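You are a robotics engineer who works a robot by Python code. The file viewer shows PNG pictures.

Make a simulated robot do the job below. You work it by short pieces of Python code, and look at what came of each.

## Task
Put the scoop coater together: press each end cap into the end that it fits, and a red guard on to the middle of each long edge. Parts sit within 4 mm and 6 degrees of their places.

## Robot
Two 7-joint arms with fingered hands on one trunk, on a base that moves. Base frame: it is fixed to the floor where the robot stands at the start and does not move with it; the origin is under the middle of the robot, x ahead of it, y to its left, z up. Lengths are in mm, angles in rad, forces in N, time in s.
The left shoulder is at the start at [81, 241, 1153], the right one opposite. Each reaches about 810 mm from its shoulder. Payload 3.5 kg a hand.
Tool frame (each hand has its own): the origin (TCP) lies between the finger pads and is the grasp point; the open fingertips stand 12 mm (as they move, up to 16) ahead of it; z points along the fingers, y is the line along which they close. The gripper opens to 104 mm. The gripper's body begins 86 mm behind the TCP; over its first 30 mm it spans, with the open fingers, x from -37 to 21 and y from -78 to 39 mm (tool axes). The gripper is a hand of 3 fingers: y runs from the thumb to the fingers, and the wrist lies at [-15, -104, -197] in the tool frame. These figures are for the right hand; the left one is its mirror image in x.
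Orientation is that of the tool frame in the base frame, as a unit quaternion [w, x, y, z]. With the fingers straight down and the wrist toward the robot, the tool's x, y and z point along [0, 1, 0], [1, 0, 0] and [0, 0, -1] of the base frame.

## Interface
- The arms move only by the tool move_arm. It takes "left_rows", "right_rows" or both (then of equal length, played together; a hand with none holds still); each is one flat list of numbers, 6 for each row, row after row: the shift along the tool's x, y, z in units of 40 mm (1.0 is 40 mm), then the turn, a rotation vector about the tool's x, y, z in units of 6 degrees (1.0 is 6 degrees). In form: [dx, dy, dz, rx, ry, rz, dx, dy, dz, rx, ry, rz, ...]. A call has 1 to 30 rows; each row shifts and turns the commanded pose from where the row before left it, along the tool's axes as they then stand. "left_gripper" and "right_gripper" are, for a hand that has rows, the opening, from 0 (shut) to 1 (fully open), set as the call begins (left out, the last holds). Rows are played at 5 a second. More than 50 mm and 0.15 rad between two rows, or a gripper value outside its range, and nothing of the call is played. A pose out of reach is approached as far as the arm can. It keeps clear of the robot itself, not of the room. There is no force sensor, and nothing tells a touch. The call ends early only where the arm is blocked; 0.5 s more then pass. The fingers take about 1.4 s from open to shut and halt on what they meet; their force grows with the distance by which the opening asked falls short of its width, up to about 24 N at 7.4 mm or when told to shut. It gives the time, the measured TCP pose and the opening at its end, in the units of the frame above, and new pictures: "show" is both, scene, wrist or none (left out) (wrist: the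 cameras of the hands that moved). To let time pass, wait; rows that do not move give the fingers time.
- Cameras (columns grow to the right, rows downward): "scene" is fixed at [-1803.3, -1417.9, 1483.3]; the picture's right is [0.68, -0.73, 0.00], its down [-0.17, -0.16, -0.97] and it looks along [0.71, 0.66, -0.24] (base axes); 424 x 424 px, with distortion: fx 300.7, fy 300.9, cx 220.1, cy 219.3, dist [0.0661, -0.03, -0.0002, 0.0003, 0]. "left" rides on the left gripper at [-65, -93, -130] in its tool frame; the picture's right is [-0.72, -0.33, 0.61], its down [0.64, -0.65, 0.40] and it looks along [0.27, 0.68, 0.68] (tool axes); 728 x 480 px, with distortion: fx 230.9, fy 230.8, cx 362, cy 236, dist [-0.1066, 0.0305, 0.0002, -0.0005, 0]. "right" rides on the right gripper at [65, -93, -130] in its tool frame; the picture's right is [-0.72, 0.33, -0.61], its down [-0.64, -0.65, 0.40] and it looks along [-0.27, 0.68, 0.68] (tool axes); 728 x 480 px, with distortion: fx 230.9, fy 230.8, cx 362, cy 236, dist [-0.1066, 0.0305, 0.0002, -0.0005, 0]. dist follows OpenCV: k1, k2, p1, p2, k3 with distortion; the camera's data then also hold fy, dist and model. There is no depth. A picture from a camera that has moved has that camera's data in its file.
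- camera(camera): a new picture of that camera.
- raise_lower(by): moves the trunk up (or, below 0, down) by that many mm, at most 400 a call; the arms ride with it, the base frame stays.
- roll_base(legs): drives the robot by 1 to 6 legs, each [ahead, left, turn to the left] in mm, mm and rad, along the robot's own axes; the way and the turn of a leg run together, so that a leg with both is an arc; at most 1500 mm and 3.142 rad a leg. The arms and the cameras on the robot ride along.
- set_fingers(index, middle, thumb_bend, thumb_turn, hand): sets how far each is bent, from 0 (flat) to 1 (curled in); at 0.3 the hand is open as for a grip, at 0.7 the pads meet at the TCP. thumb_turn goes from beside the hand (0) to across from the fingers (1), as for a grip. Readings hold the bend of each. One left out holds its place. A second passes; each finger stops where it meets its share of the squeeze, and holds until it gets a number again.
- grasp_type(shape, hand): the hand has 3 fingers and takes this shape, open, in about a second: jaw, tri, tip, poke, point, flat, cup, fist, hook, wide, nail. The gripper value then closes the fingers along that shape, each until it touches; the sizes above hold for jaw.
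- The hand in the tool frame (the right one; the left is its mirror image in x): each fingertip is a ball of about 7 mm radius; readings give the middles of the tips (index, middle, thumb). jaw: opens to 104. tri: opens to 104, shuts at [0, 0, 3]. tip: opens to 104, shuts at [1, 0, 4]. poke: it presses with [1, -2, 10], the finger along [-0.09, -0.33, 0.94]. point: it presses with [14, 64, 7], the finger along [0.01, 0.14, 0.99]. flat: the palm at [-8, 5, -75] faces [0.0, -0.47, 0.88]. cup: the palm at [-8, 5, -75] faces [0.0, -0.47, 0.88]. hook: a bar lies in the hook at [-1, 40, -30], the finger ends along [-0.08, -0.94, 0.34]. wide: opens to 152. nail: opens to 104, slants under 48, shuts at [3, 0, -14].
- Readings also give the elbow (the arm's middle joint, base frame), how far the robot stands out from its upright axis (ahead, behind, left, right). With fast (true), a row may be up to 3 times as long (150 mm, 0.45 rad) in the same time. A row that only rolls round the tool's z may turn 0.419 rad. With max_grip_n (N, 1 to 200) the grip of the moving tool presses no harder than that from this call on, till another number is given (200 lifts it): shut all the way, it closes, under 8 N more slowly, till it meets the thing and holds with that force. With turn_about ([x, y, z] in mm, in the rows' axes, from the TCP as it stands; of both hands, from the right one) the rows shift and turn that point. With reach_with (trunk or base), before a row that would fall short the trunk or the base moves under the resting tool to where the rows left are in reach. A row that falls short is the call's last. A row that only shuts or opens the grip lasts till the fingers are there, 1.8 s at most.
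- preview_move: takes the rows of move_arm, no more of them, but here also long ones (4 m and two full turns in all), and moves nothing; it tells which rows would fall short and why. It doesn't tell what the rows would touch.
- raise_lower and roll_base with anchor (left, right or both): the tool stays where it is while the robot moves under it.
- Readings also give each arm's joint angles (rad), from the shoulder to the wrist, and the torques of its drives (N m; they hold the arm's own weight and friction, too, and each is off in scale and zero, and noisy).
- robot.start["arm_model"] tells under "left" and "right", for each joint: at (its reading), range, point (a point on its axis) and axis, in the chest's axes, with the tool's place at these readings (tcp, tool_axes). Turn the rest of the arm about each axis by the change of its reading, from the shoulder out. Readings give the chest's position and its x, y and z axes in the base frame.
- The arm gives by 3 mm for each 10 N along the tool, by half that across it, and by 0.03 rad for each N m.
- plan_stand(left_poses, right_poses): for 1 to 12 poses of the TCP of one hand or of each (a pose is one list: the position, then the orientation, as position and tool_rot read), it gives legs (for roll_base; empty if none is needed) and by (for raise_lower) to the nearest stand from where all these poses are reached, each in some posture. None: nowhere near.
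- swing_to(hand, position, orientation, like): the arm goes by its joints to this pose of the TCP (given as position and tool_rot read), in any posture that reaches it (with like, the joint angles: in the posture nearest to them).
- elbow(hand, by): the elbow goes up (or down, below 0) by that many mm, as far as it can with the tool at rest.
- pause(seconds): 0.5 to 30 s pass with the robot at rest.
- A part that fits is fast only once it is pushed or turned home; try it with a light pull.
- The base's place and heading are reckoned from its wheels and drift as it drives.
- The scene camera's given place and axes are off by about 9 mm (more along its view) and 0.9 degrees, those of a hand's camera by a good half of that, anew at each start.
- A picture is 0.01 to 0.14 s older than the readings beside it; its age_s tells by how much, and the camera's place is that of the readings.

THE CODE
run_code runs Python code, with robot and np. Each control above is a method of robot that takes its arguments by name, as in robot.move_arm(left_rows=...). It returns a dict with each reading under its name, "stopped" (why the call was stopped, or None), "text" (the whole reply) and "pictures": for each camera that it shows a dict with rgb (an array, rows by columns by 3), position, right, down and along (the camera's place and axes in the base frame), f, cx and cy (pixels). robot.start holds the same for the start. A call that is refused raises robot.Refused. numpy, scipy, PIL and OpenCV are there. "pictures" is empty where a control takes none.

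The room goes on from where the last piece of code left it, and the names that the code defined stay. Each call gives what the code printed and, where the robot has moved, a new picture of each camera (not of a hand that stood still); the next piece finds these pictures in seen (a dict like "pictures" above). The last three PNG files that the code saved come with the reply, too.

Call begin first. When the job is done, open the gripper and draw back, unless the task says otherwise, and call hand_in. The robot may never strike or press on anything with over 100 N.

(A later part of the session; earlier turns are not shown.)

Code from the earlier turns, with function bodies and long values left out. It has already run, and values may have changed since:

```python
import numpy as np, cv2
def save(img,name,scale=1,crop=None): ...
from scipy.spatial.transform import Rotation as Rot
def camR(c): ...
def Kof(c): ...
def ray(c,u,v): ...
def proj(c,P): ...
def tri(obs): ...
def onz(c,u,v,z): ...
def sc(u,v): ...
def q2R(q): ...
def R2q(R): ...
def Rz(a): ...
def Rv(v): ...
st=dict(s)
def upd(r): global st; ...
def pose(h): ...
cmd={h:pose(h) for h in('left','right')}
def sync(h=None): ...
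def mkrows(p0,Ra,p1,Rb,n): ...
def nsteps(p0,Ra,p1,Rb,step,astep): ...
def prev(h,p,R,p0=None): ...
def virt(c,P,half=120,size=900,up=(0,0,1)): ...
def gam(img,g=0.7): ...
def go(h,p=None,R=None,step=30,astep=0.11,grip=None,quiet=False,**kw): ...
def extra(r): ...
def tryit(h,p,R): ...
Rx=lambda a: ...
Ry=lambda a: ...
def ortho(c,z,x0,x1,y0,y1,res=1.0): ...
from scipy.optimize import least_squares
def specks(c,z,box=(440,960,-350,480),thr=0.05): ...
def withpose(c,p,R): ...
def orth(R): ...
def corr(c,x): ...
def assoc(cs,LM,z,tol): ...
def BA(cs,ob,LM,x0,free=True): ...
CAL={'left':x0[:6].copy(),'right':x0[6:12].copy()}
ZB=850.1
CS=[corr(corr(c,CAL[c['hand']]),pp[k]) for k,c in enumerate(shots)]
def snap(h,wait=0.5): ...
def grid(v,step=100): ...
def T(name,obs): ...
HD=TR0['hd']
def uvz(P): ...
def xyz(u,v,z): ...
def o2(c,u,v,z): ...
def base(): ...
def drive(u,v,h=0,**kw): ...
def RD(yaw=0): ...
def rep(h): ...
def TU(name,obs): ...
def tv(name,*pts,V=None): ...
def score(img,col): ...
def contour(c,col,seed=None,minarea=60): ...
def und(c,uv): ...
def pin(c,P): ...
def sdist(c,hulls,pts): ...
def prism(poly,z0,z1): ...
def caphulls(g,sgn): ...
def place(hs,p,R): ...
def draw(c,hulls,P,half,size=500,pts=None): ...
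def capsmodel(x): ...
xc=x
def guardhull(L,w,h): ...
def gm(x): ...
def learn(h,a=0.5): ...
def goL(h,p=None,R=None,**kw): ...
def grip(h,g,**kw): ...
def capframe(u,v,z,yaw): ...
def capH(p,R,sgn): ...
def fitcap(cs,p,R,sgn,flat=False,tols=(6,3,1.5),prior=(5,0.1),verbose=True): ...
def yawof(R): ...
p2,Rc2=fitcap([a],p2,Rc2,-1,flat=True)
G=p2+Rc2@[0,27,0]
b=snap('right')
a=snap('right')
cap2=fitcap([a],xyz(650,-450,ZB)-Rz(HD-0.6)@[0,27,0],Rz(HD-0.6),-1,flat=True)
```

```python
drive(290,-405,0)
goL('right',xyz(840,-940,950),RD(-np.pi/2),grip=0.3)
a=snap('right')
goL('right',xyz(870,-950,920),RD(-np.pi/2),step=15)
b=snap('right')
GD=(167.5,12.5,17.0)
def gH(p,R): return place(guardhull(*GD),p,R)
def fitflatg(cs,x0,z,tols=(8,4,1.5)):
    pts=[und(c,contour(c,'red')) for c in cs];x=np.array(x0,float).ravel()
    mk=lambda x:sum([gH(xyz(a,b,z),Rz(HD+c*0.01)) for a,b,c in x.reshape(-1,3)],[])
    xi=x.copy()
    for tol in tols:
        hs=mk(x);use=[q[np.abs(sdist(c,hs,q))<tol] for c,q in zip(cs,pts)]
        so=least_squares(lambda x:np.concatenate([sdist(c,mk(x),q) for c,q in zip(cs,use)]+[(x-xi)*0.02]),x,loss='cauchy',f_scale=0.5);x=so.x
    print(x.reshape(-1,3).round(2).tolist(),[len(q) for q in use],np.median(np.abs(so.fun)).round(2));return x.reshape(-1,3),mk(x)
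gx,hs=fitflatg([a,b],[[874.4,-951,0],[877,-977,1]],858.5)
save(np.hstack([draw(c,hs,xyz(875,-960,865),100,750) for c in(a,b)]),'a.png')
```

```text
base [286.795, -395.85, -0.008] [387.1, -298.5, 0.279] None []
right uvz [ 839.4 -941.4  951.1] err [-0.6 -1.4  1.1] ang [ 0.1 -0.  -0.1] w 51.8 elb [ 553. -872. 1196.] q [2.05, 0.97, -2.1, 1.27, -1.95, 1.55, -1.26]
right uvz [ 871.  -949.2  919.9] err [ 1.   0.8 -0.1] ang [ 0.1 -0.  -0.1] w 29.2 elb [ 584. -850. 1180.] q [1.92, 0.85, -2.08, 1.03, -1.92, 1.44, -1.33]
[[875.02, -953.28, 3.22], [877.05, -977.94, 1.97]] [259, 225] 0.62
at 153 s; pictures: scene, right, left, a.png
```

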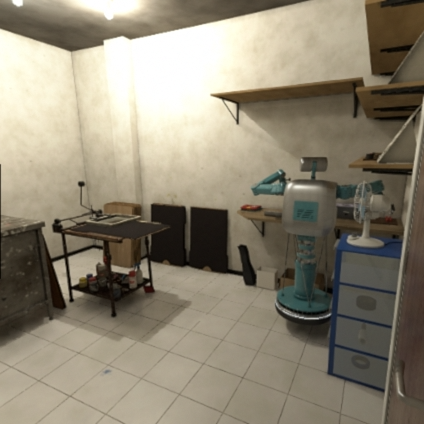

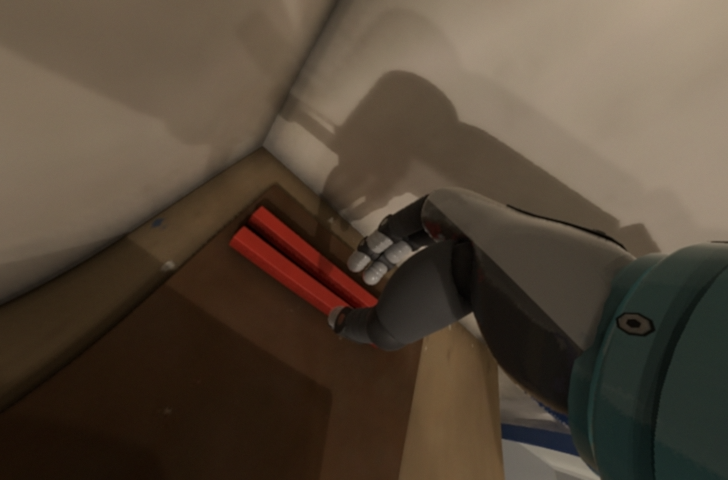

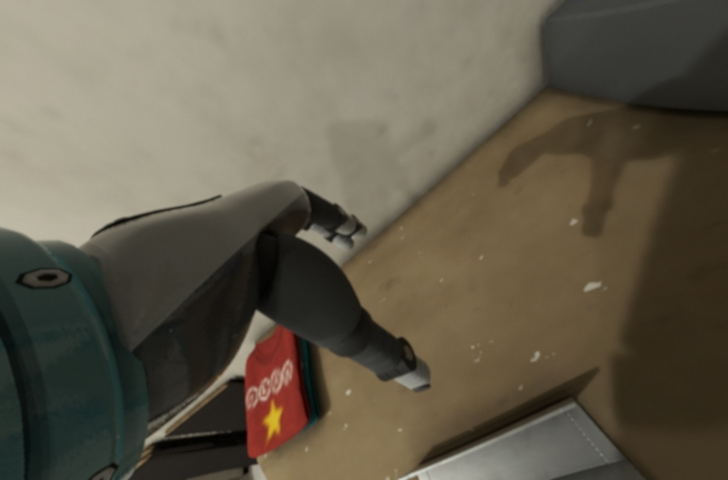

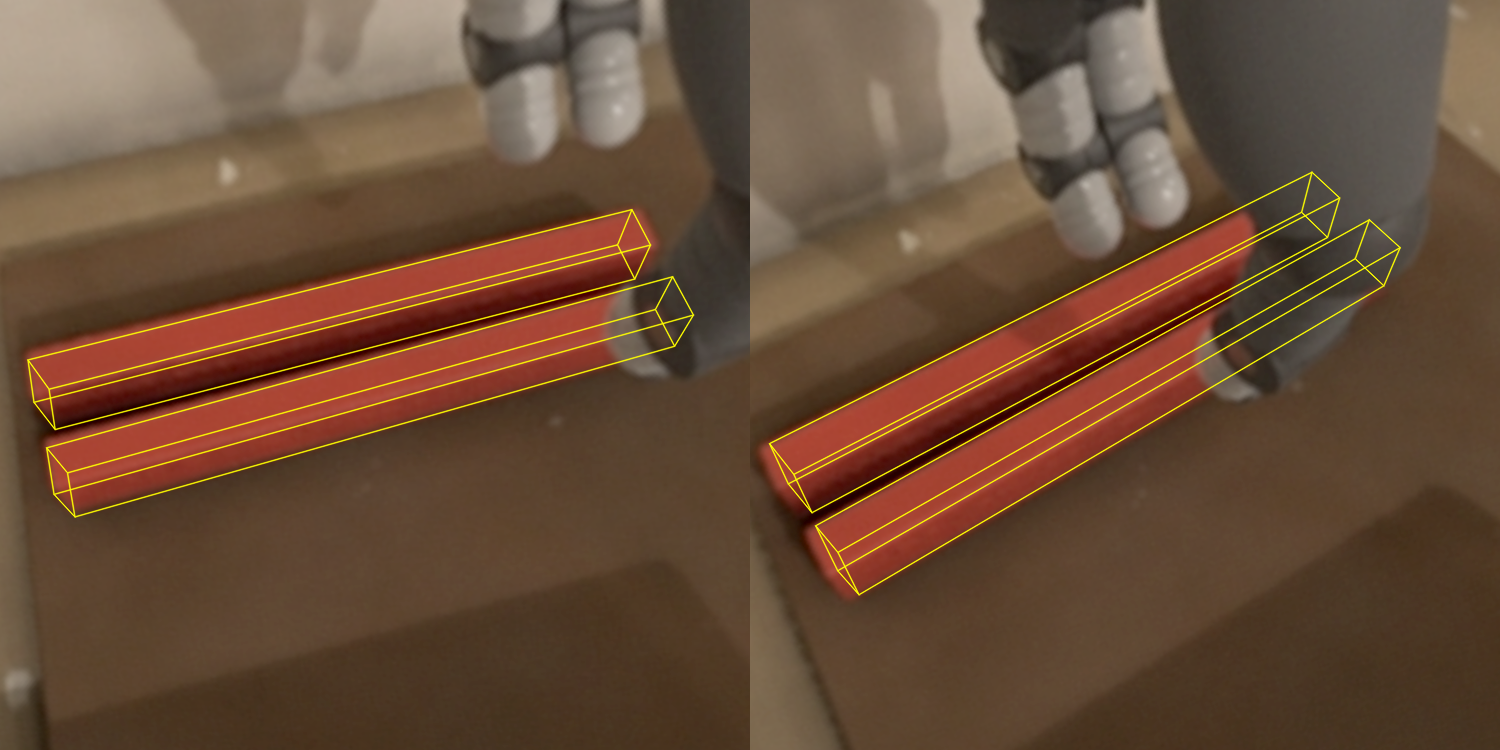

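```python
GD=(170,12.8,17.0)
gx,hs=fitflatg([a,b],gx,858.5)
yaw=0.01*(gx[0,2]+gx[1,2])/2
def ongd(g,s,z,off=0): return xyz(g[0]+s*np.cos(g[2]*.01)-off*np.sin(g[2]*.01),g[1]+s*np.sin(g[2]*.01)+off*np.cos(g[2]*.01),z)
Rg=RD(-np.pi/2+yaw)
grip('right',0.35,max_grip_n=200)
goL('right',ongd(gx[1],-108,915,24.5),Rg,step=20)
a=snap('right');print(st['right_fingertips'])
gx,hs=fitflatg([a],gx,858.5)
goL('right',ongd(gx[1],-108,885,24.5),Rg,step=10)
go('right',ongd(gx[1],-108,872.5,24.5),Rg,step=5)
b=snap('right')
save(np.hstack([draw(c,hs,xyz(820,-960,865),80,750) for c in(a,b)]),'a.png')
```

```text
[[876.33, -953.37, 3.23], [876.13, -977.88, 2.05]] [254, 244] 0.55
right grip 33.8 [[6.2, 24.9, 4.3], [-10.4, 25.7, 4.1], [0.2, -26.0, 3.5]] []
right uvz [ 767.4 -954.8  915.9] err [-0.3  0.8  0.9] ang [-0.2  0.1  0.1] w 34.1 elb [ 487. -916. 1179.] q [2.07, 1.24, -2.12, 1.63, -2.09, 1.56, -1.17]
[[6.2, 24.9, 4.3], [-10.4, 25.7, 4.1], [0.2, -26.0, 3.5]]
[[873.51, -955.11, 1.99], [876.24, -979.68, 0.53]] [458] 0.11
right uvz [ 769.  -957.1  885.8] err [ 0.9 -1.3  0.8] ang [-0.2  0.3 -0. ] w 34.1 elb [ 494. -914. 1170.] q [1.99, 1.22, -2.13, 1.6, -2.1, 1.49, -1.13]
right uvz [ 769.1 -955.2  872.9] err [1.  0.5 0.4] ang [-0.2  0.3 -0. ] w 34.1 elb [ 499. -912. 1165.] q [1.96, 1.21, -2.14, 1.59, -2.11, 1.47, -1.11]
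at 159 s; pictures: scene, right, a.png
```

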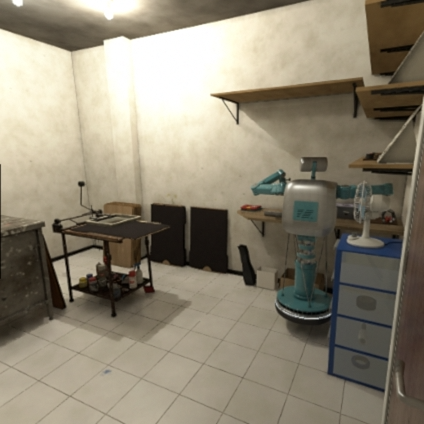

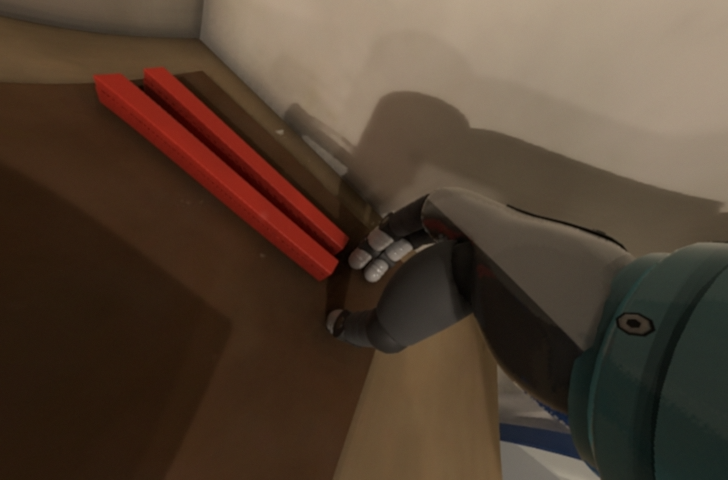

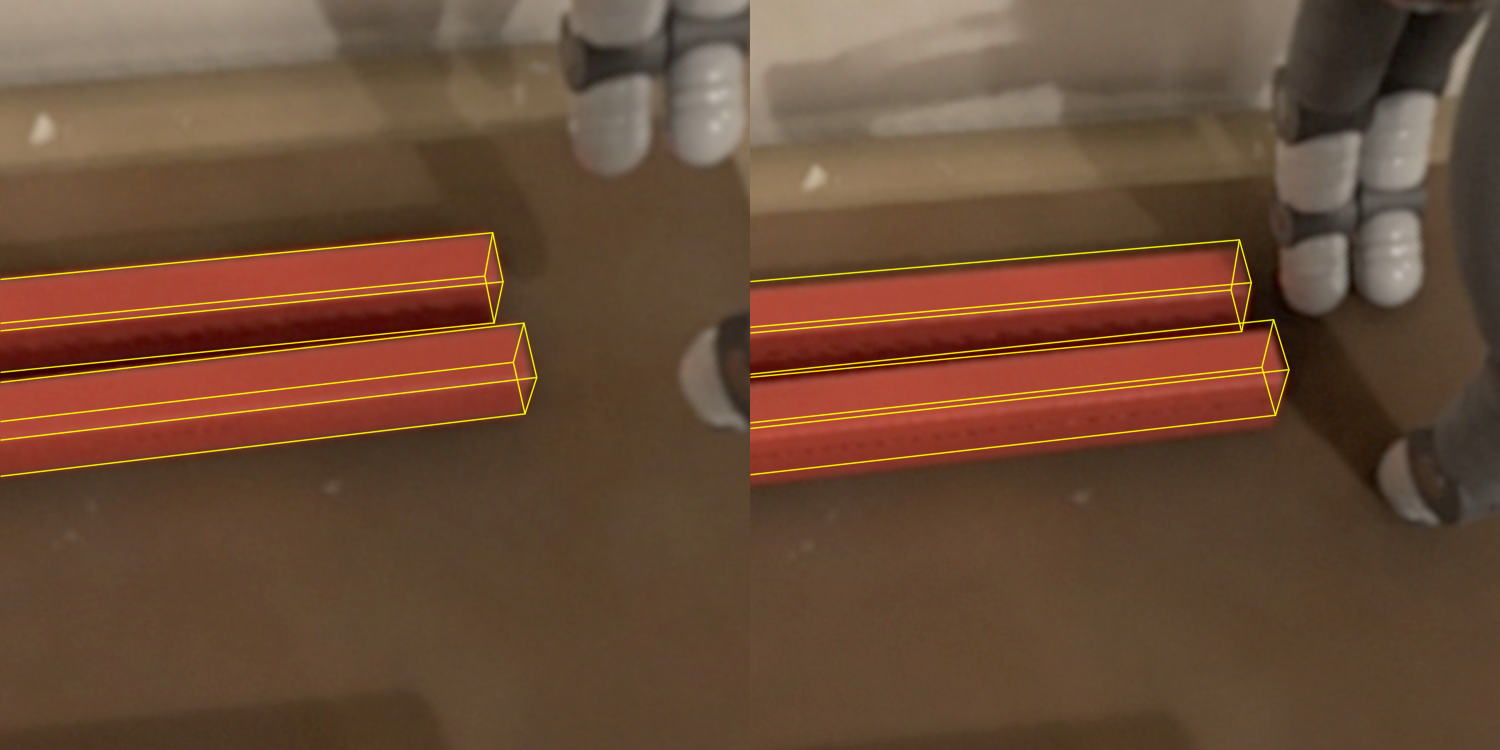

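```python
NOM={}
raws=[c['raw'] for c in CS if 'raw' in c]
tt=np.array([(c['tR'].T@(c['position']-c['tp']))*([1,1,1] if c['hand']=='right' else [-1,1,1]) for c in raws]);print(len(tt),tt.mean(0),tt.std(0))
Rn=Rot.from_matrix([c['tR'].T@orth(camR(c)) for c in raws if c['hand']=='right']);print(Rn.mean().as_matrix().T.round(4).tolist(),np.degrees((Rn*Rn.mean().inv()).magnitude()).mean())
Rn=Rn.mean().as_matrix();Mx=np.diag([-1,1,1.])
NOM['right']=(tt.mean(0),Rn);NOM['left']=(tt.mean(0)*[-1,1,1],Mx@Rn@Mx);print(NOM['left'][1].T.round(4).tolist())
def mountT(h):
    t,R=NOM[h];x=CAL[h];return t+R@x[:3],R@Rv(x[3:]*1e-3)
def withtool(c,p,R):
    t,Rm=mountT(c['hand']);d=withpose(c,p+R@t,R@Rm);d['tp']=p;d['tR']=R;return d
def snap(h,wait=0.5):
    if wait: upd(robot.pause(seconds=wait))
    c=dict(robot.camera(camera=h)['pictures'][h]);c['hand']=h
    if h!='scene':
        p,R=pose(h);c['tp'],c['tR']=p,R;c['raw']=dict(c)
        t,Rm=NOM[h];R2=orth(camR(c))@Rm.T;Ra=orth(R+R2);p2=c['position']-Ra@t
        c=withtool(c,(p+p2)/2,Ra)
    c['id']=len(CS);CS.append(c);return c
b=snap('right');print(uvz(b['tp']),uvz(cmd['right'][0]))
gx,hs=fitflatg([b],gx,858.5)
tip=b['tp']+b['tR']@[6,25,4];print('tip',uvz(tip),'g2 end',uvz(ongd(gx[1],-85,866)))
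dv=uvz(ongd(gx[1],-85,866))[1]-uvz(tip)[1]
P0=cmd['right'][0]+xyz(0,dv,0)
go('right',P0+xyz(5,0,0),step=3)
go('right',P0+xyz(25,0.2,0),step=3)
b=snap('right');gx,hs=fitflatg([b],gx+[[0,0,0],[15,0,0]],858.5)
save(draw(b,hs,xyz(860,-960,865),120,900),'a.png')
```

```text
26 [  65.1  -93.4 -129.9] [0.8 1.1 0.9]
[[-0.719, 0.3263, -0.6137], [-0.641, -0.6526, 0.404], [-0.2687, 0.6838, 0.6784]] 0.14441838849975833
[[-0.719, -0.3263, 0.6137], [0.641, -0.6526, 0.404], [0.2687, 0.6838, 0.6784]]
[ 768.4 -955.   872.8] [ 768.1 -955.7  872.5]
[[874.58, -953.23, 1.95], [876.74, -977.86, 0.53]] [554] 0.12
tip [ 775.  -979.8  868.9] g2 end [ 791.7 -978.3  866. ]
right uvz [ 773.1 -954.4  871.4] err [-0.  -0.2 -1.1] ang [-0.2  0.3 -0. ] w 34.1 elb [ 499. -911. 1167.] q [1.96, 1.19, -2.13, 1.57, -2.1, 1.46, -1.11]
right uvz [ 793.6 -954.3  871.7] err [ 0.5 -0.3 -0.8] ang [-0.2  0.3 -0. ] w 34.1 elb [ 516. -900. 1168.] q [1.93, 1.12, -2.12, 1.47, -2.07, 1.44, -1.14]
[[873.34, -953.4, 2.03], [890.35, -977.1, 1.54]] [497] 0.12
at 162 s; pictures: scene, right, a.png
```

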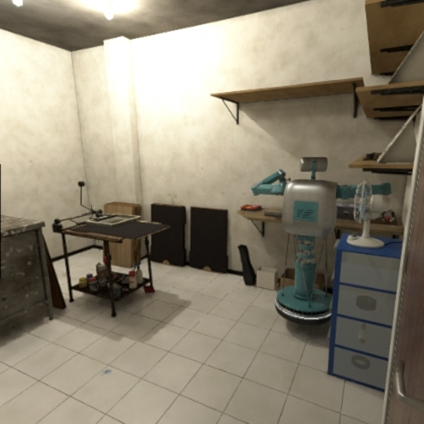

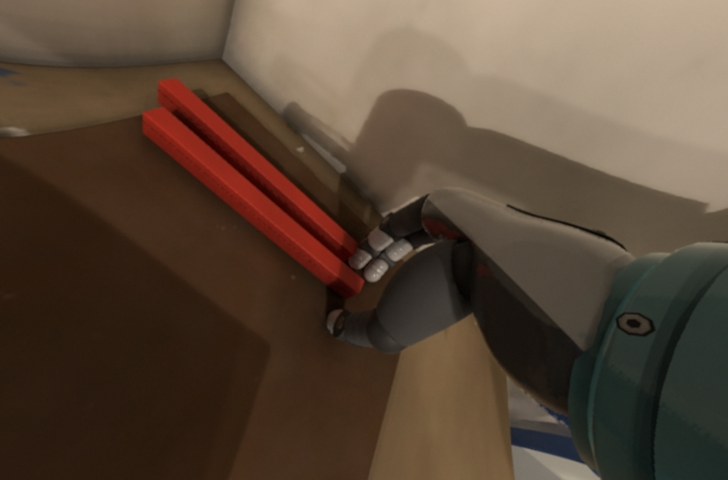

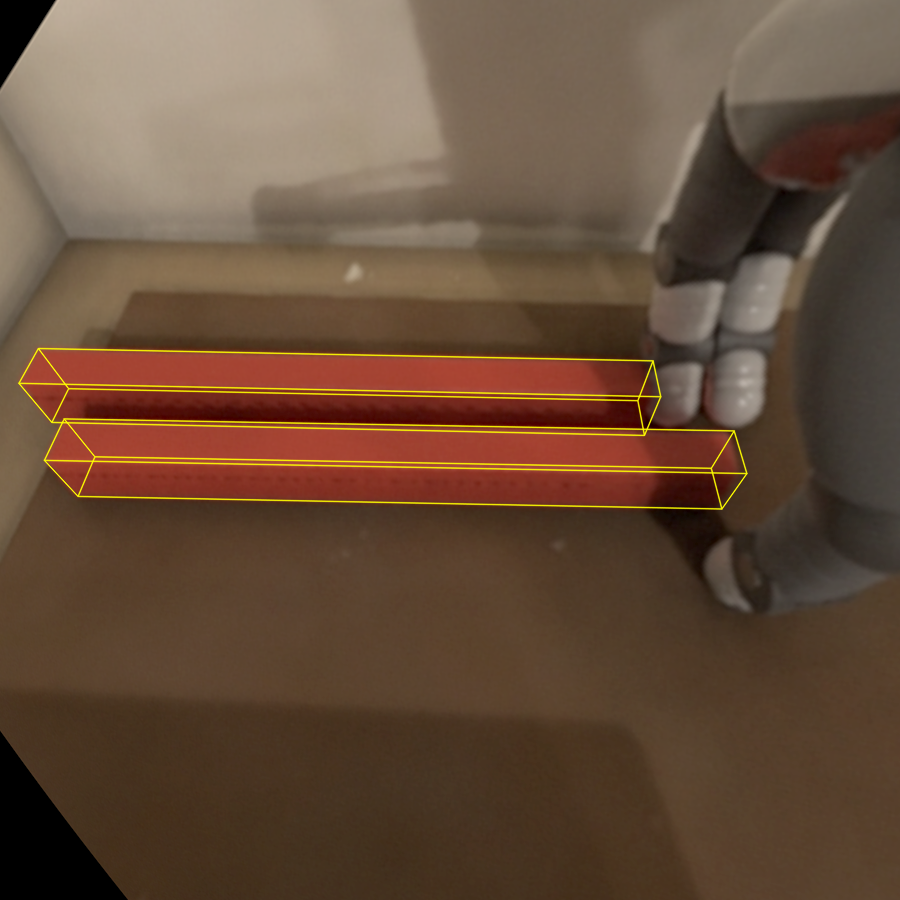

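```python
go('right',P0+xyz(45,0.5,0),step=3)
go('right',P0+xyz(42,0,0),step=3)
grip('right',0.0,max_grip_n=14)
upd(robot.pause(seconds=1.5));print(st['right_grip_width'],st['right_fingertips'])
go('right',P0+xyz(42,0,8),step=2)
b=snap('right');print(st['right_grip_width'])
save(gam(virt(b,xyz(860,-960,865),120,900)['rgb']),'a.png')
```

```text
right uvz [ 814.3 -952.9  872.9] err [1.2 0.8 0.4] ang [-0.2  0.3  0.1] w 34.1 elb [ 536. -889. 1162.] q [1.9, 1.05, -2.1, 1.37, -2.04, 1.42, -1.17]
right uvz [ 810.8 -953.8  873.4] err [0.7 0.5 0.9] ang [-0.2  0.3 -0. ] w 34.1 elb [ 535. -891. 1165.] q [1.9, 1.06, -2.1, 1.38, -2.05, 1.42, -1.17]
right grip 4.9 [[5.6, 9.2, 5.0], [-10.5, 10.1, 3.9], [-0.7, -14.3, 2.9]] []
4.8 [[6.7, 8.9, 5.1], [-11.5, 11.0, 3.8], [-0.7, -14.3, 2.9]]
right uvz [ 811.4 -954.2  879.7] err [ 1.3  0.1 -0.8] ang [-0.2  0.3 -0. ] w 4.9 elb [ 533. -891. 1168.] q [1.92, 1.07, -2.1, 1.39, -2.05, 1.44, -1.18]
4.9
at 169 s; pictures: scene, right, a.png
```

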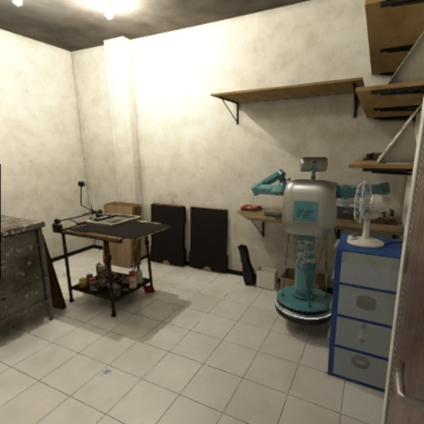

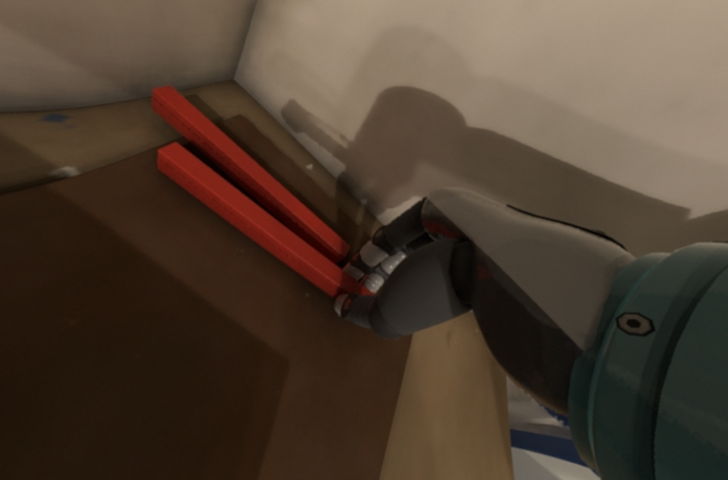

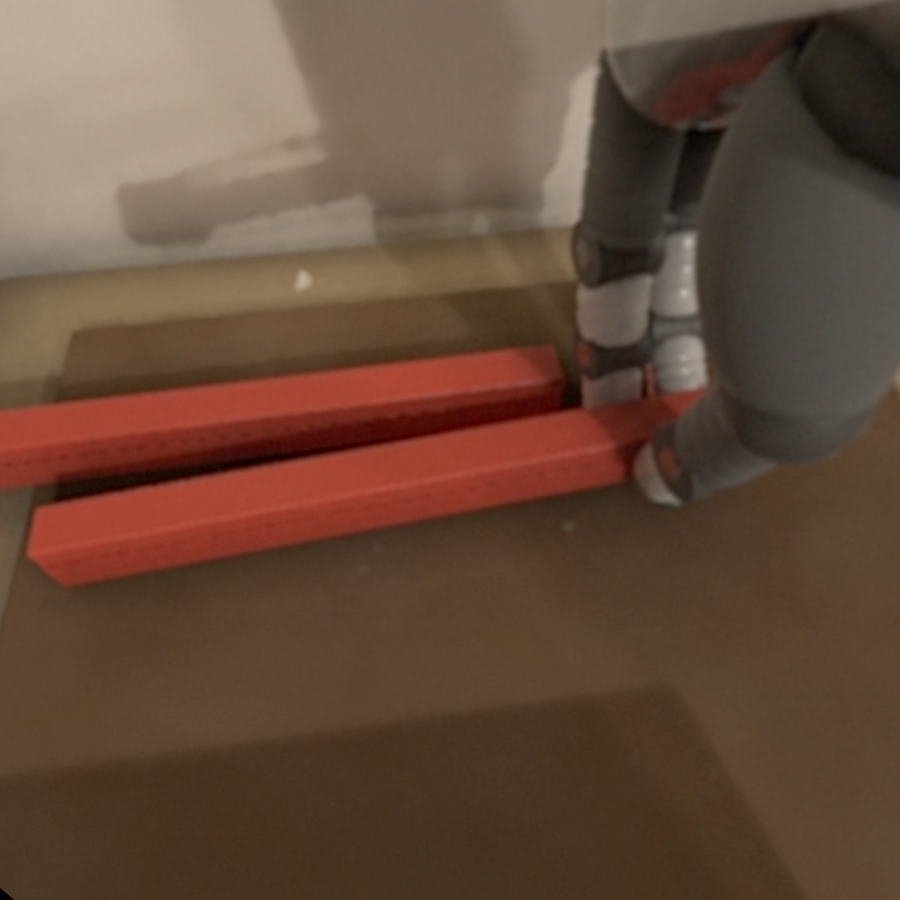

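```python
def fitguard(cs,p,R,tols=(6,3,1.2),prior=(5,5,5,0.05,0.1,0.1),others=[],verbose=True):
    pts=[und(c,contour(c,'red')) for c in cs];ctr=np.array([0,0,8.])
    if others: pts=[q[np.abs(sdist(c,others,q))>2.0] for c,q in zip(cs,pts)]
    def ps(x):
        Rn=R@Rv(x[3:]*0.01);return p+R@(ctr+x[:3])-Rn@ctr,Rn
    x=np.zeros(6);w=np.array(prior)*[1,1,1,100,100,100]
    for tol in tols:
        hs=gH(*ps(x));use=[q[np.abs(sdist(c,hs,q))<tol] for c,q in zip(cs,pts)]
        so=least_squares(lambda x:np.concatenate([sdist(c,gH(*ps(x)),q) for c,q in zip(cs,use)]+[x/w*1.0]),x,loss='cauchy',f_scale=0.5);x=so.x
    if verbose: print('fit dx',x.round(1),'n',[len(q) for q in use],'med',np.median(np.abs(so.fun)).round(2))
    return ps(x)
go('right',P0+xyz(42,10,40),step=6)
goL('right',P0+xyz(30,50,50),step=10)
b=snap('right');print(st['right_grip_width'])
gp,gR=fitguard([b],b['tp']+b['tR']@[64,-6,14],b['tR']@np.diag([1,-1,-1.])@Rz(0.06),tols=(10,6,3,1.2))
print(b['tR'].T@(gp-b['tp']),np.degrees(Rot.from_matrix(Rz(-HD)@gR).as_rotvec()))
save(draw(b,gH(gp,gR),gp,120,900),'a.png')
```

```text
right uvz [ 810.3 -943.9  912.4] err [ 0.2  0.3 -0.1] ang [-0.2  0.3 -0. ] w 4.9 elb [ 530. -891. 1180.] q [1.98, 1.08, -2.07, 1.44, -2.04, 1.52, -1.19]
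right uvz [ 798.6 -903.8  922.6] err [0.5 0.5 0.1] ang [-0.2  0.3 -0. ] w 4.9 elb [ 527. -892. 1189.] q [2.04, 1.08, -2.09, 1.6, -2.02, 1.61, -1.08]
4.9
fit dx [ 2.2 -5.2 -9.2 10.5  4.9 -4. ] n [414] med 0.09
[66.1 -1.8 23.1] [5.7 3.3 2.6]
at 173 s; pictures: scene, right, a.png
```

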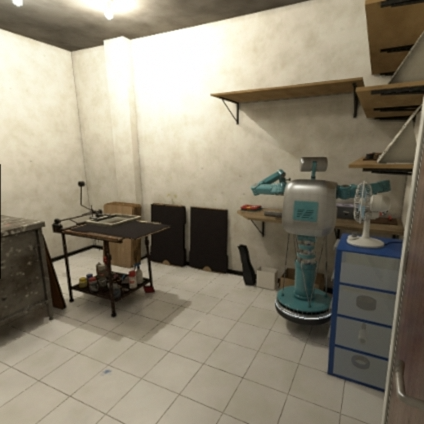

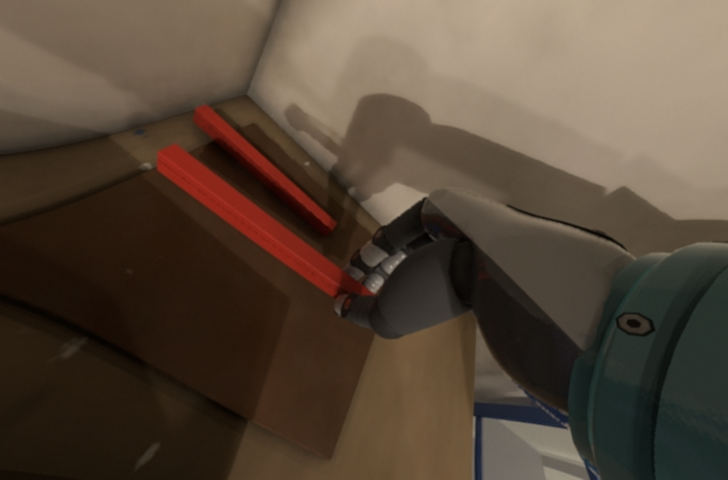

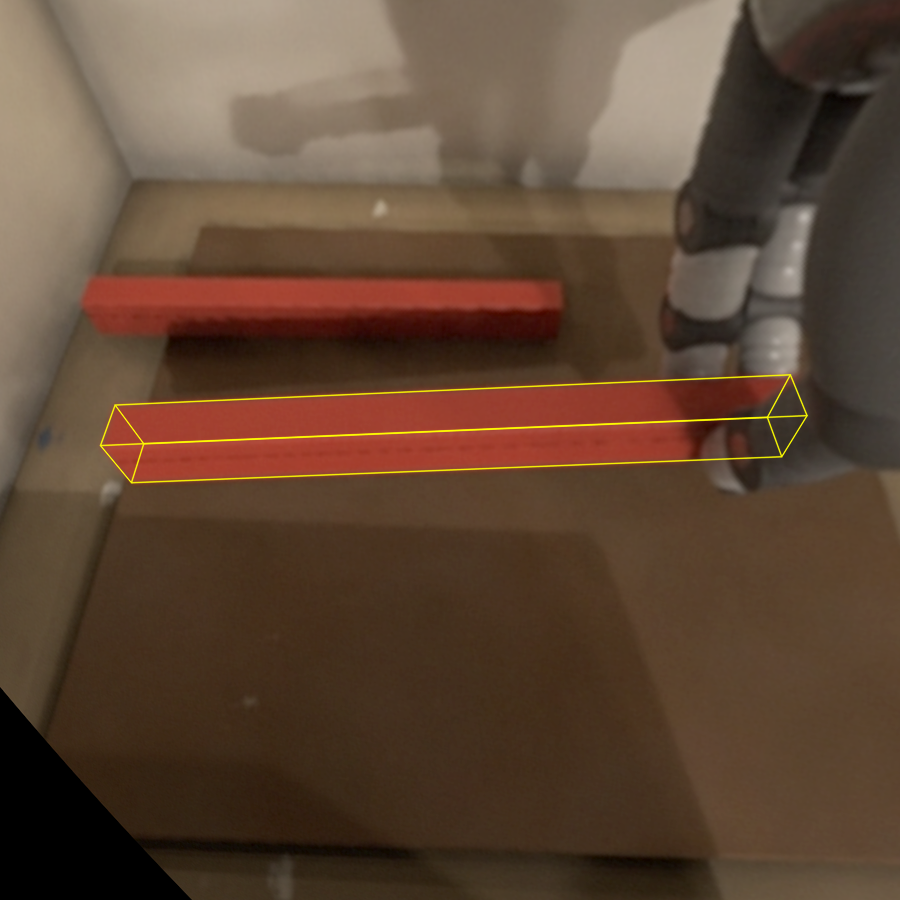

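```python
goL('left',xyz(760,0,1060),RD(0))
goL('right',xyz(680,-900,950),step=20)
goL('right',xyz(660,-760,950),RD(-0.5),step=20,astep=0.08)
goL('right',xyz(700,-330,950),RD(0),step=25,astep=0.08)
goL('right',xyz(830,-330,900),RD(0),step=20)
a=snap('right');b=snap('left');print(st['right_grip_width'])
gp,gR=fitguard([a,b],a['tp']+a['tR']@[66,-3,20],a['tR']@np.diag([1,-1,-1.])@Rz(0.03)@Ry(0.05),tols=(10,6,3,1.2))
print(a['tR'].T@(gp-a['tp']),np.degrees(Rot.from_matrix(Rz(-HD-np.pi/2)@gR).as_rotvec()),[uvz(gp+gR@[k,0,0]) for k in(-85,85)])
save(np.hstack([draw(c,gH(gp,gR),gp,120,750) for c in(a,b)]),'a.png')
```

```text
left uvz [ 760.9   -0.1 1060. ] err [ 0.9 -0.1  0. ] ang [-0.1 -0.2 -0.3] w 104.1 elb [ 433.  137. 1144.] q [1.23, 1.43, -0.65, 2.05, 1.35, -1.42, 0.56]
right uvz [ 679.4 -899.4  948.4] err [-0.6  0.6 -1.6] ang [-0.1  0.  -0. ] w 4.9 elb [ 421. -934. 1165.] q [2.16, 1.47, -2.04, 2.12, -2.11, 1.87, -1.03]
STOPPED/SHORT []
Traceback (most recent call last):
  File "code36", line 4, in <module>
    goL('right',xyz(660,-760,950),RD(-0.5),step=20,astep=0.08)
    ~~~^^^^^^^^^^^^^^^^^^^^^^^^^^^^^^^^^^^^^^^^^^^^^^^^^^^^^^^
  File "code22", line 6, in goL
    r=go(h,p,R,**kw);learn(h,0.4);return r
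  File "code6", line 10, in go
    print('STOPPED/SHORT',extra(r));sync(h);raise RuntimeError('short')
                                            ^^^^^^^^^^^^^^^^^^^^^^^^^^^
RuntimeError: short
at 178 s; pictures: scene, right, left
```

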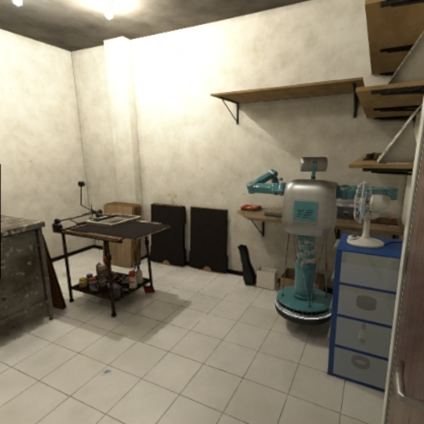

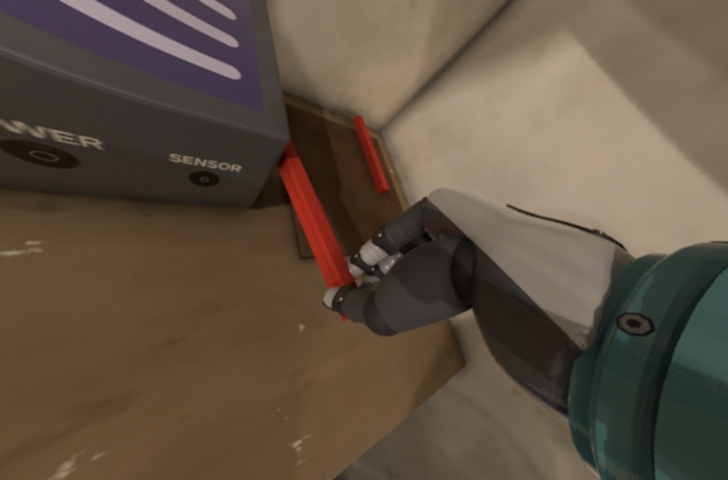

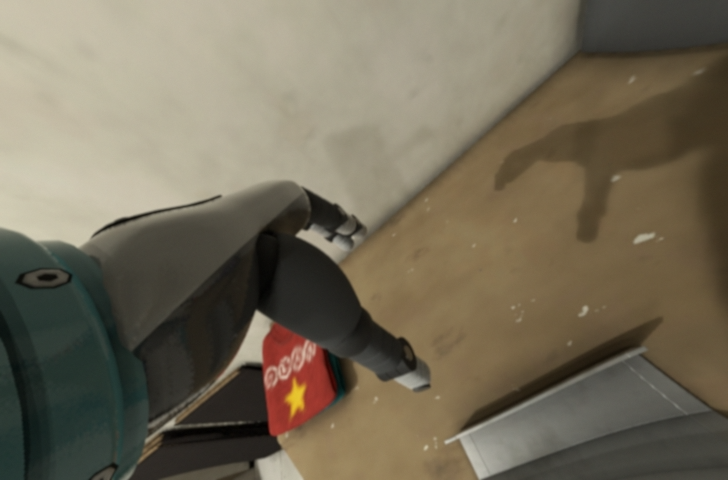

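```python
print(st['text'])
rep('right');print('yaw',np.arctan2(*pose('right')[1][[1,0],1])-HD)
a=snap('right')
save(gam(a['rgb']),'a.png',2)
print('box corner',o2(a,2*254,2*208,850))
```

```text
t: 178.3
left_position: [728.4, 215.0, 1061.0]
left_tool_rot: [0.002, 0.6, 0.8, 0.001]
left_grip_width: 104.1
left_shape: jaw
left_bend: [0.3, 0.3, 0.3, 0.97]
left_fingertips: [[-6.1, 58.2, 4.2], [11.3, 59.0, 3.7], [0.1, -59.2, 2.4]]
left_joint angles: [1.234, 1.433, -0.649, 2.049, 1.351, -1.424, 0.565]
left_joint torques: [7.33, 4.33, 5.8, 0.22, -0.22, 0.5, -0.05]
left_elbow: [375.1, 254.5, 1142.6]
right_position: [864.5, -576.0, 950.3]
right_tool_rot: [-0.002, 0.857, 0.515, -0.002]
right_grip_width: 4.1
right_shape: jaw
right_bend: [0.63, 0.71, 0.66, 0.97]
right_fingertips: [[7.2, 11.4, 6.2], [-9.5, 4.3, 2.0], [8.8, -13.9, 3.1]]
right_joint angles: [2.124, 1.576, -1.974, 2.505, -2.224, 1.641, -1.459]
right_joint torques: [5.27, -4.33, 4.41, 0.89, -0.21, -0.71, -0.2]
right_elbow: [642.0, -790.2, 1150.3]
right hand out of reach, approached as far as the arm can: row 11 (row 11: joint 4 at its end (1 is at the shoulder); short by 6.0 mm and 0.035 rad)
right joints allow a turn about the tool's z of: [4.887, -1.047]
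trunk travel left (down, up): [-250.0, 504.0]
robot x, y, heading: [387.4, -298.5, 0.279]
stands out: [549.0, 240.0, 604.0, 607.0]
chest position: [445.6, -282.1, 1156.2]
chest axes: [[0.9458, 0.2765, -0.1703], [-0.2806, 0.9598, 0.0003], [0.1636, 0.0476, 0.9854]]
right uvz [ 666.1 -797.1  950.3] err [0. 0. 0.] ang [0. 0. 0.] w 4.1 elb [ 392. -940. 1150.] q [2.12, 1.58, -1.97, 2.5, -2.22, 1.64, -1.46]
yaw -0.7755209990711605
box corner [ 783.7 -765.   850. ]
at 179 s; pictures: scene, a.png
```

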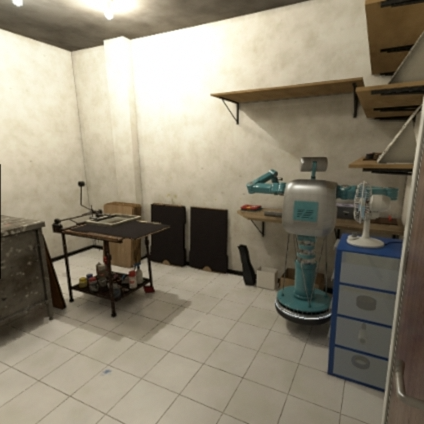

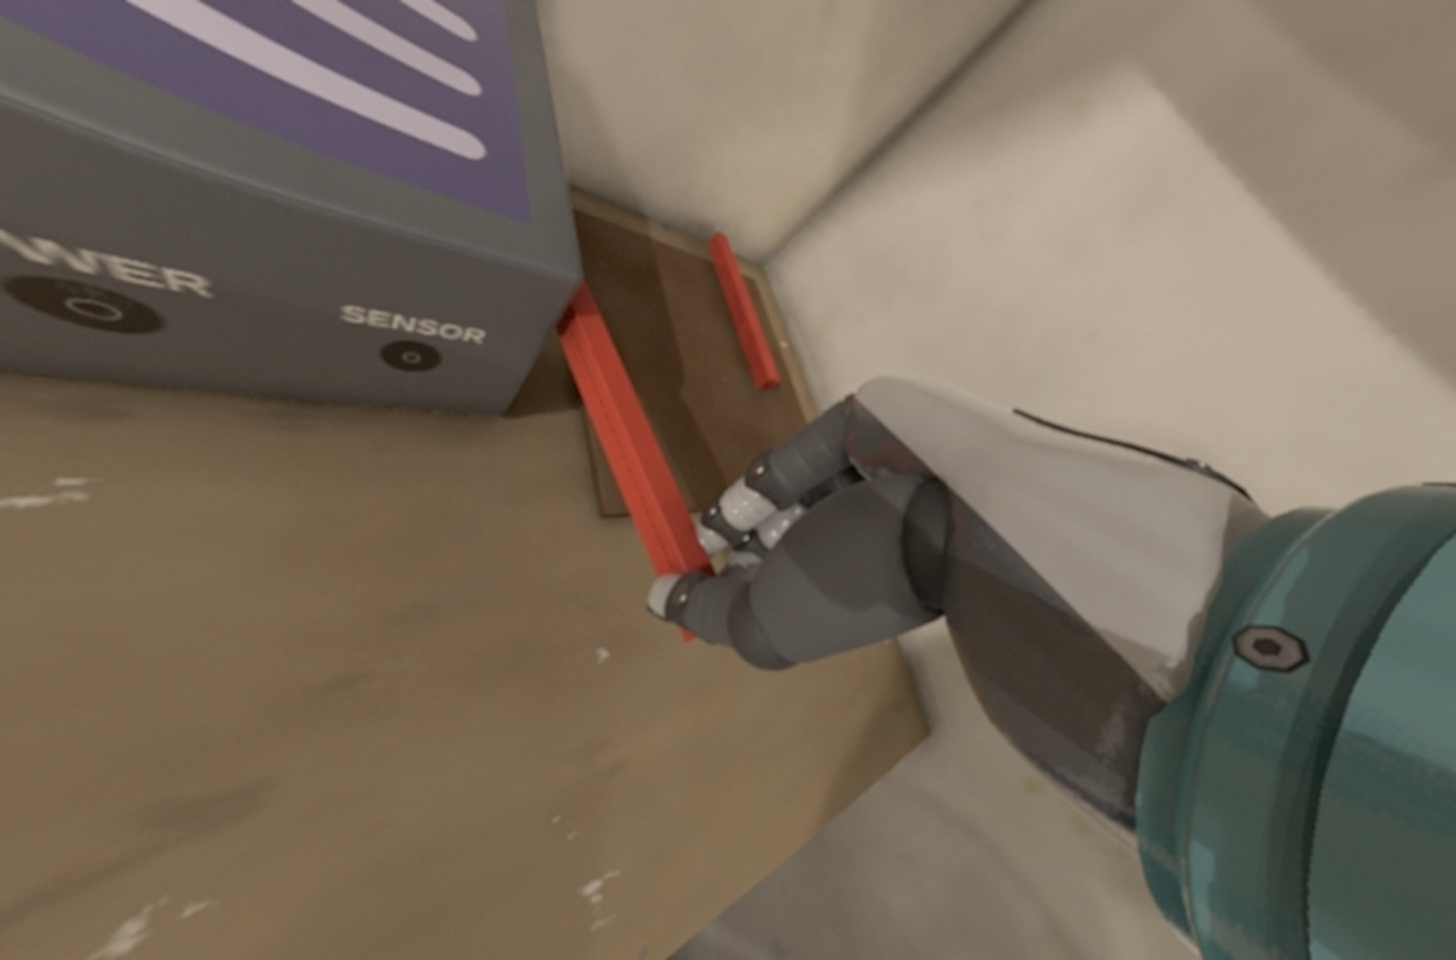

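```python
go('right',xyz(674,-850,950),RD(-1.15),step=8,astep=0.05)
print(st['right_fingertips'])
go('right',xyz(700,-880,945),RD(-1.4),step=8,astep=0.05)
a=snap('right');print(st['right_fingertips'],st['right_grip_width'])
save(gam(a['rgb']),'a.png',2)
```

```text
right uvz [ 675.4 -848.   950.1] err [1.4 2.  0.1] ang [0.1 0.  1. ] w 4.1 elb [ 403. -937. 1157.] q [2.09, 1.54, -1.95, 2.34, -2.19, 1.76, -1.27]
[[8.0, 7.1, 4.0], [-11.1, 9.1, 2.9], [-3.5, -14.4, 2.7]]
right uvz [ 703.5 -878.3  946. ] err [3.5 1.7 1. ] ang [-0.  -0.3  0.6] w 3.9 elb [ 437. -931. 1168.] q [2.05, 1.42, -1.94, 2.13, -2.14, 1.8, -1.1]
[[6.1, 7.2, 4.7], [-8.7, 9.7, 1.6], [-2.1, -15.3, 3.7]] 3.9
at 183 s; pictures: scene, right, a.png
```

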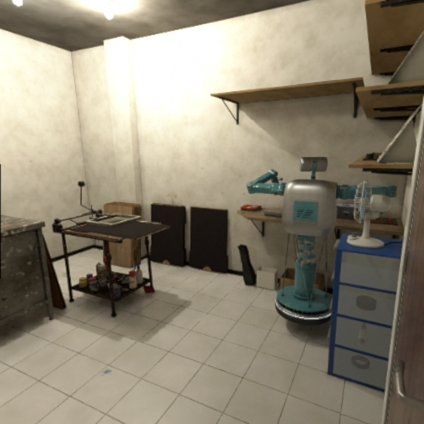

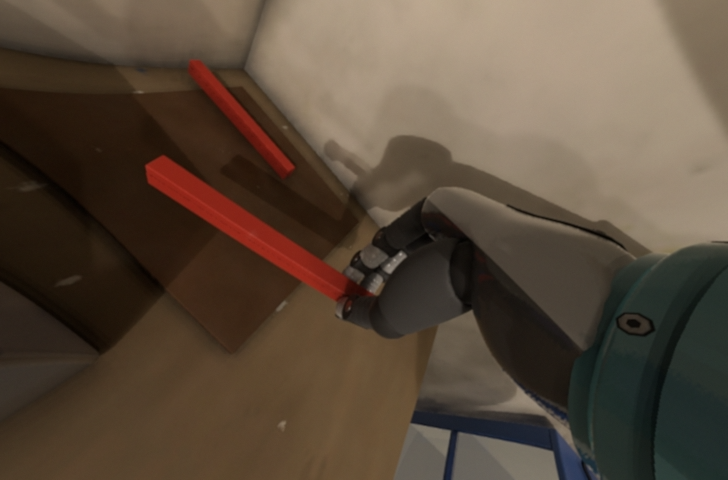

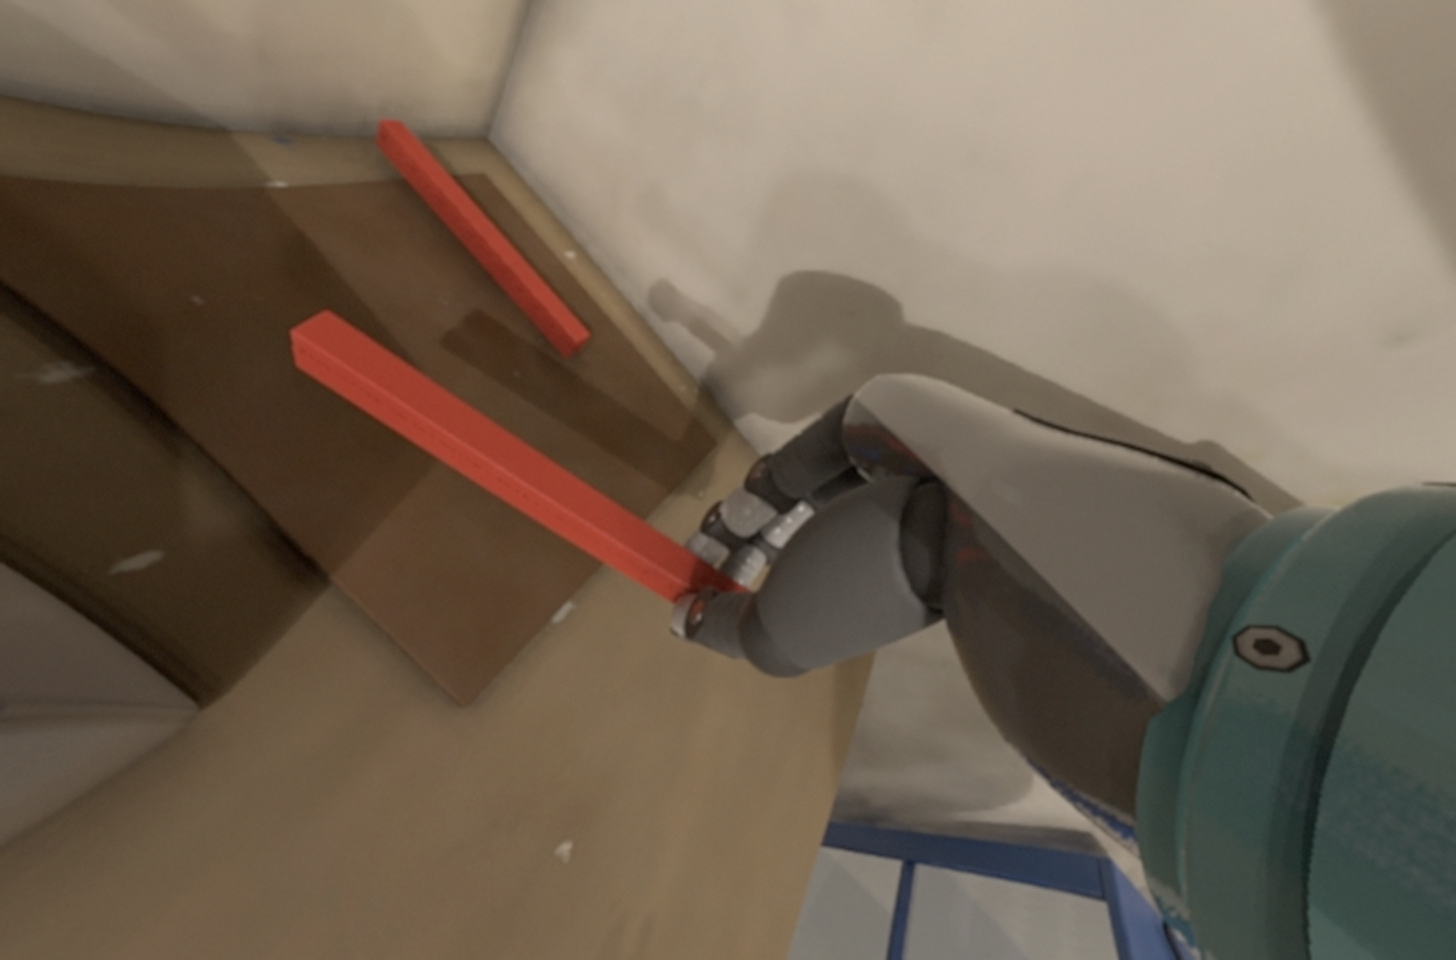

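```python
learn('right',0.8)
goL('right',xyz(770,-915,900),RD(-np.pi/2),step=12,astep=0.05)
go('right',xyz(770,-915,878),step=4)
go('right',xyz(770,-915,872.5),step=2)
a=snap('right')
grip('right',0.3,max_grip_n=200)
goL('right',xyz(770,-915,910),step=8)
b=snap('right')
gx,hs=fitflatg([b],[[836,-905,12],[910,-977,3]],858.5,tols=(14,8,4,1.5))
save(np.hstack([draw(c,hs,xyz(850,-940,865),130,750) for c in(a,b)]),'a.png')
```

```text
right uvz [ 770.1 -913.   898.9] err [ 0.1  2.  -1.1] ang [0.  0.1 0.1] w 4.5 elb [ 501. -906. 1164.] q [1.9, 1.19, -1.96, 1.69, -2.1, 1.65, -1.04]
right uvz [ 770.3 -912.6  879.1] err [0.3 2.4 1.1] ang [-0.  -0.   0.1] w 4.4 elb [ 509. -907. 1162.] q [1.88, 1.18, -2.01, 1.68, -2.11, 1.59, -1.01]
right uvz [ 769.  -913.7  872.5] err [-1.   1.3  0. ] ang [ 0.1 -0.2  0.1] w 4.4 elb [ 506. -907. 1161.] q [1.87, 1.18, -2.01, 1.67, -2.12, 1.58, -1.0]
right grip 30.0 [[5.7, 23.1, 4.7], [-10.7, 22.4, 4.5], [0.2, -24.0, 3.4]] []
right uvz [ 769.6 -913.8  910.2] err [-0.4  1.2  0.2] ang [ 0.1 -0.1  0.2] w 30.6 elb [ 499. -909. 1169.] q [1.94, 1.2, -1.97, 1.7, -2.09, 1.66, -1.06]
[[844.5, -905.69, 10.2], [912.56, -975.91, 1.8]] [403] 0.12
at 192 s; pictures: scene, right, a.png
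```

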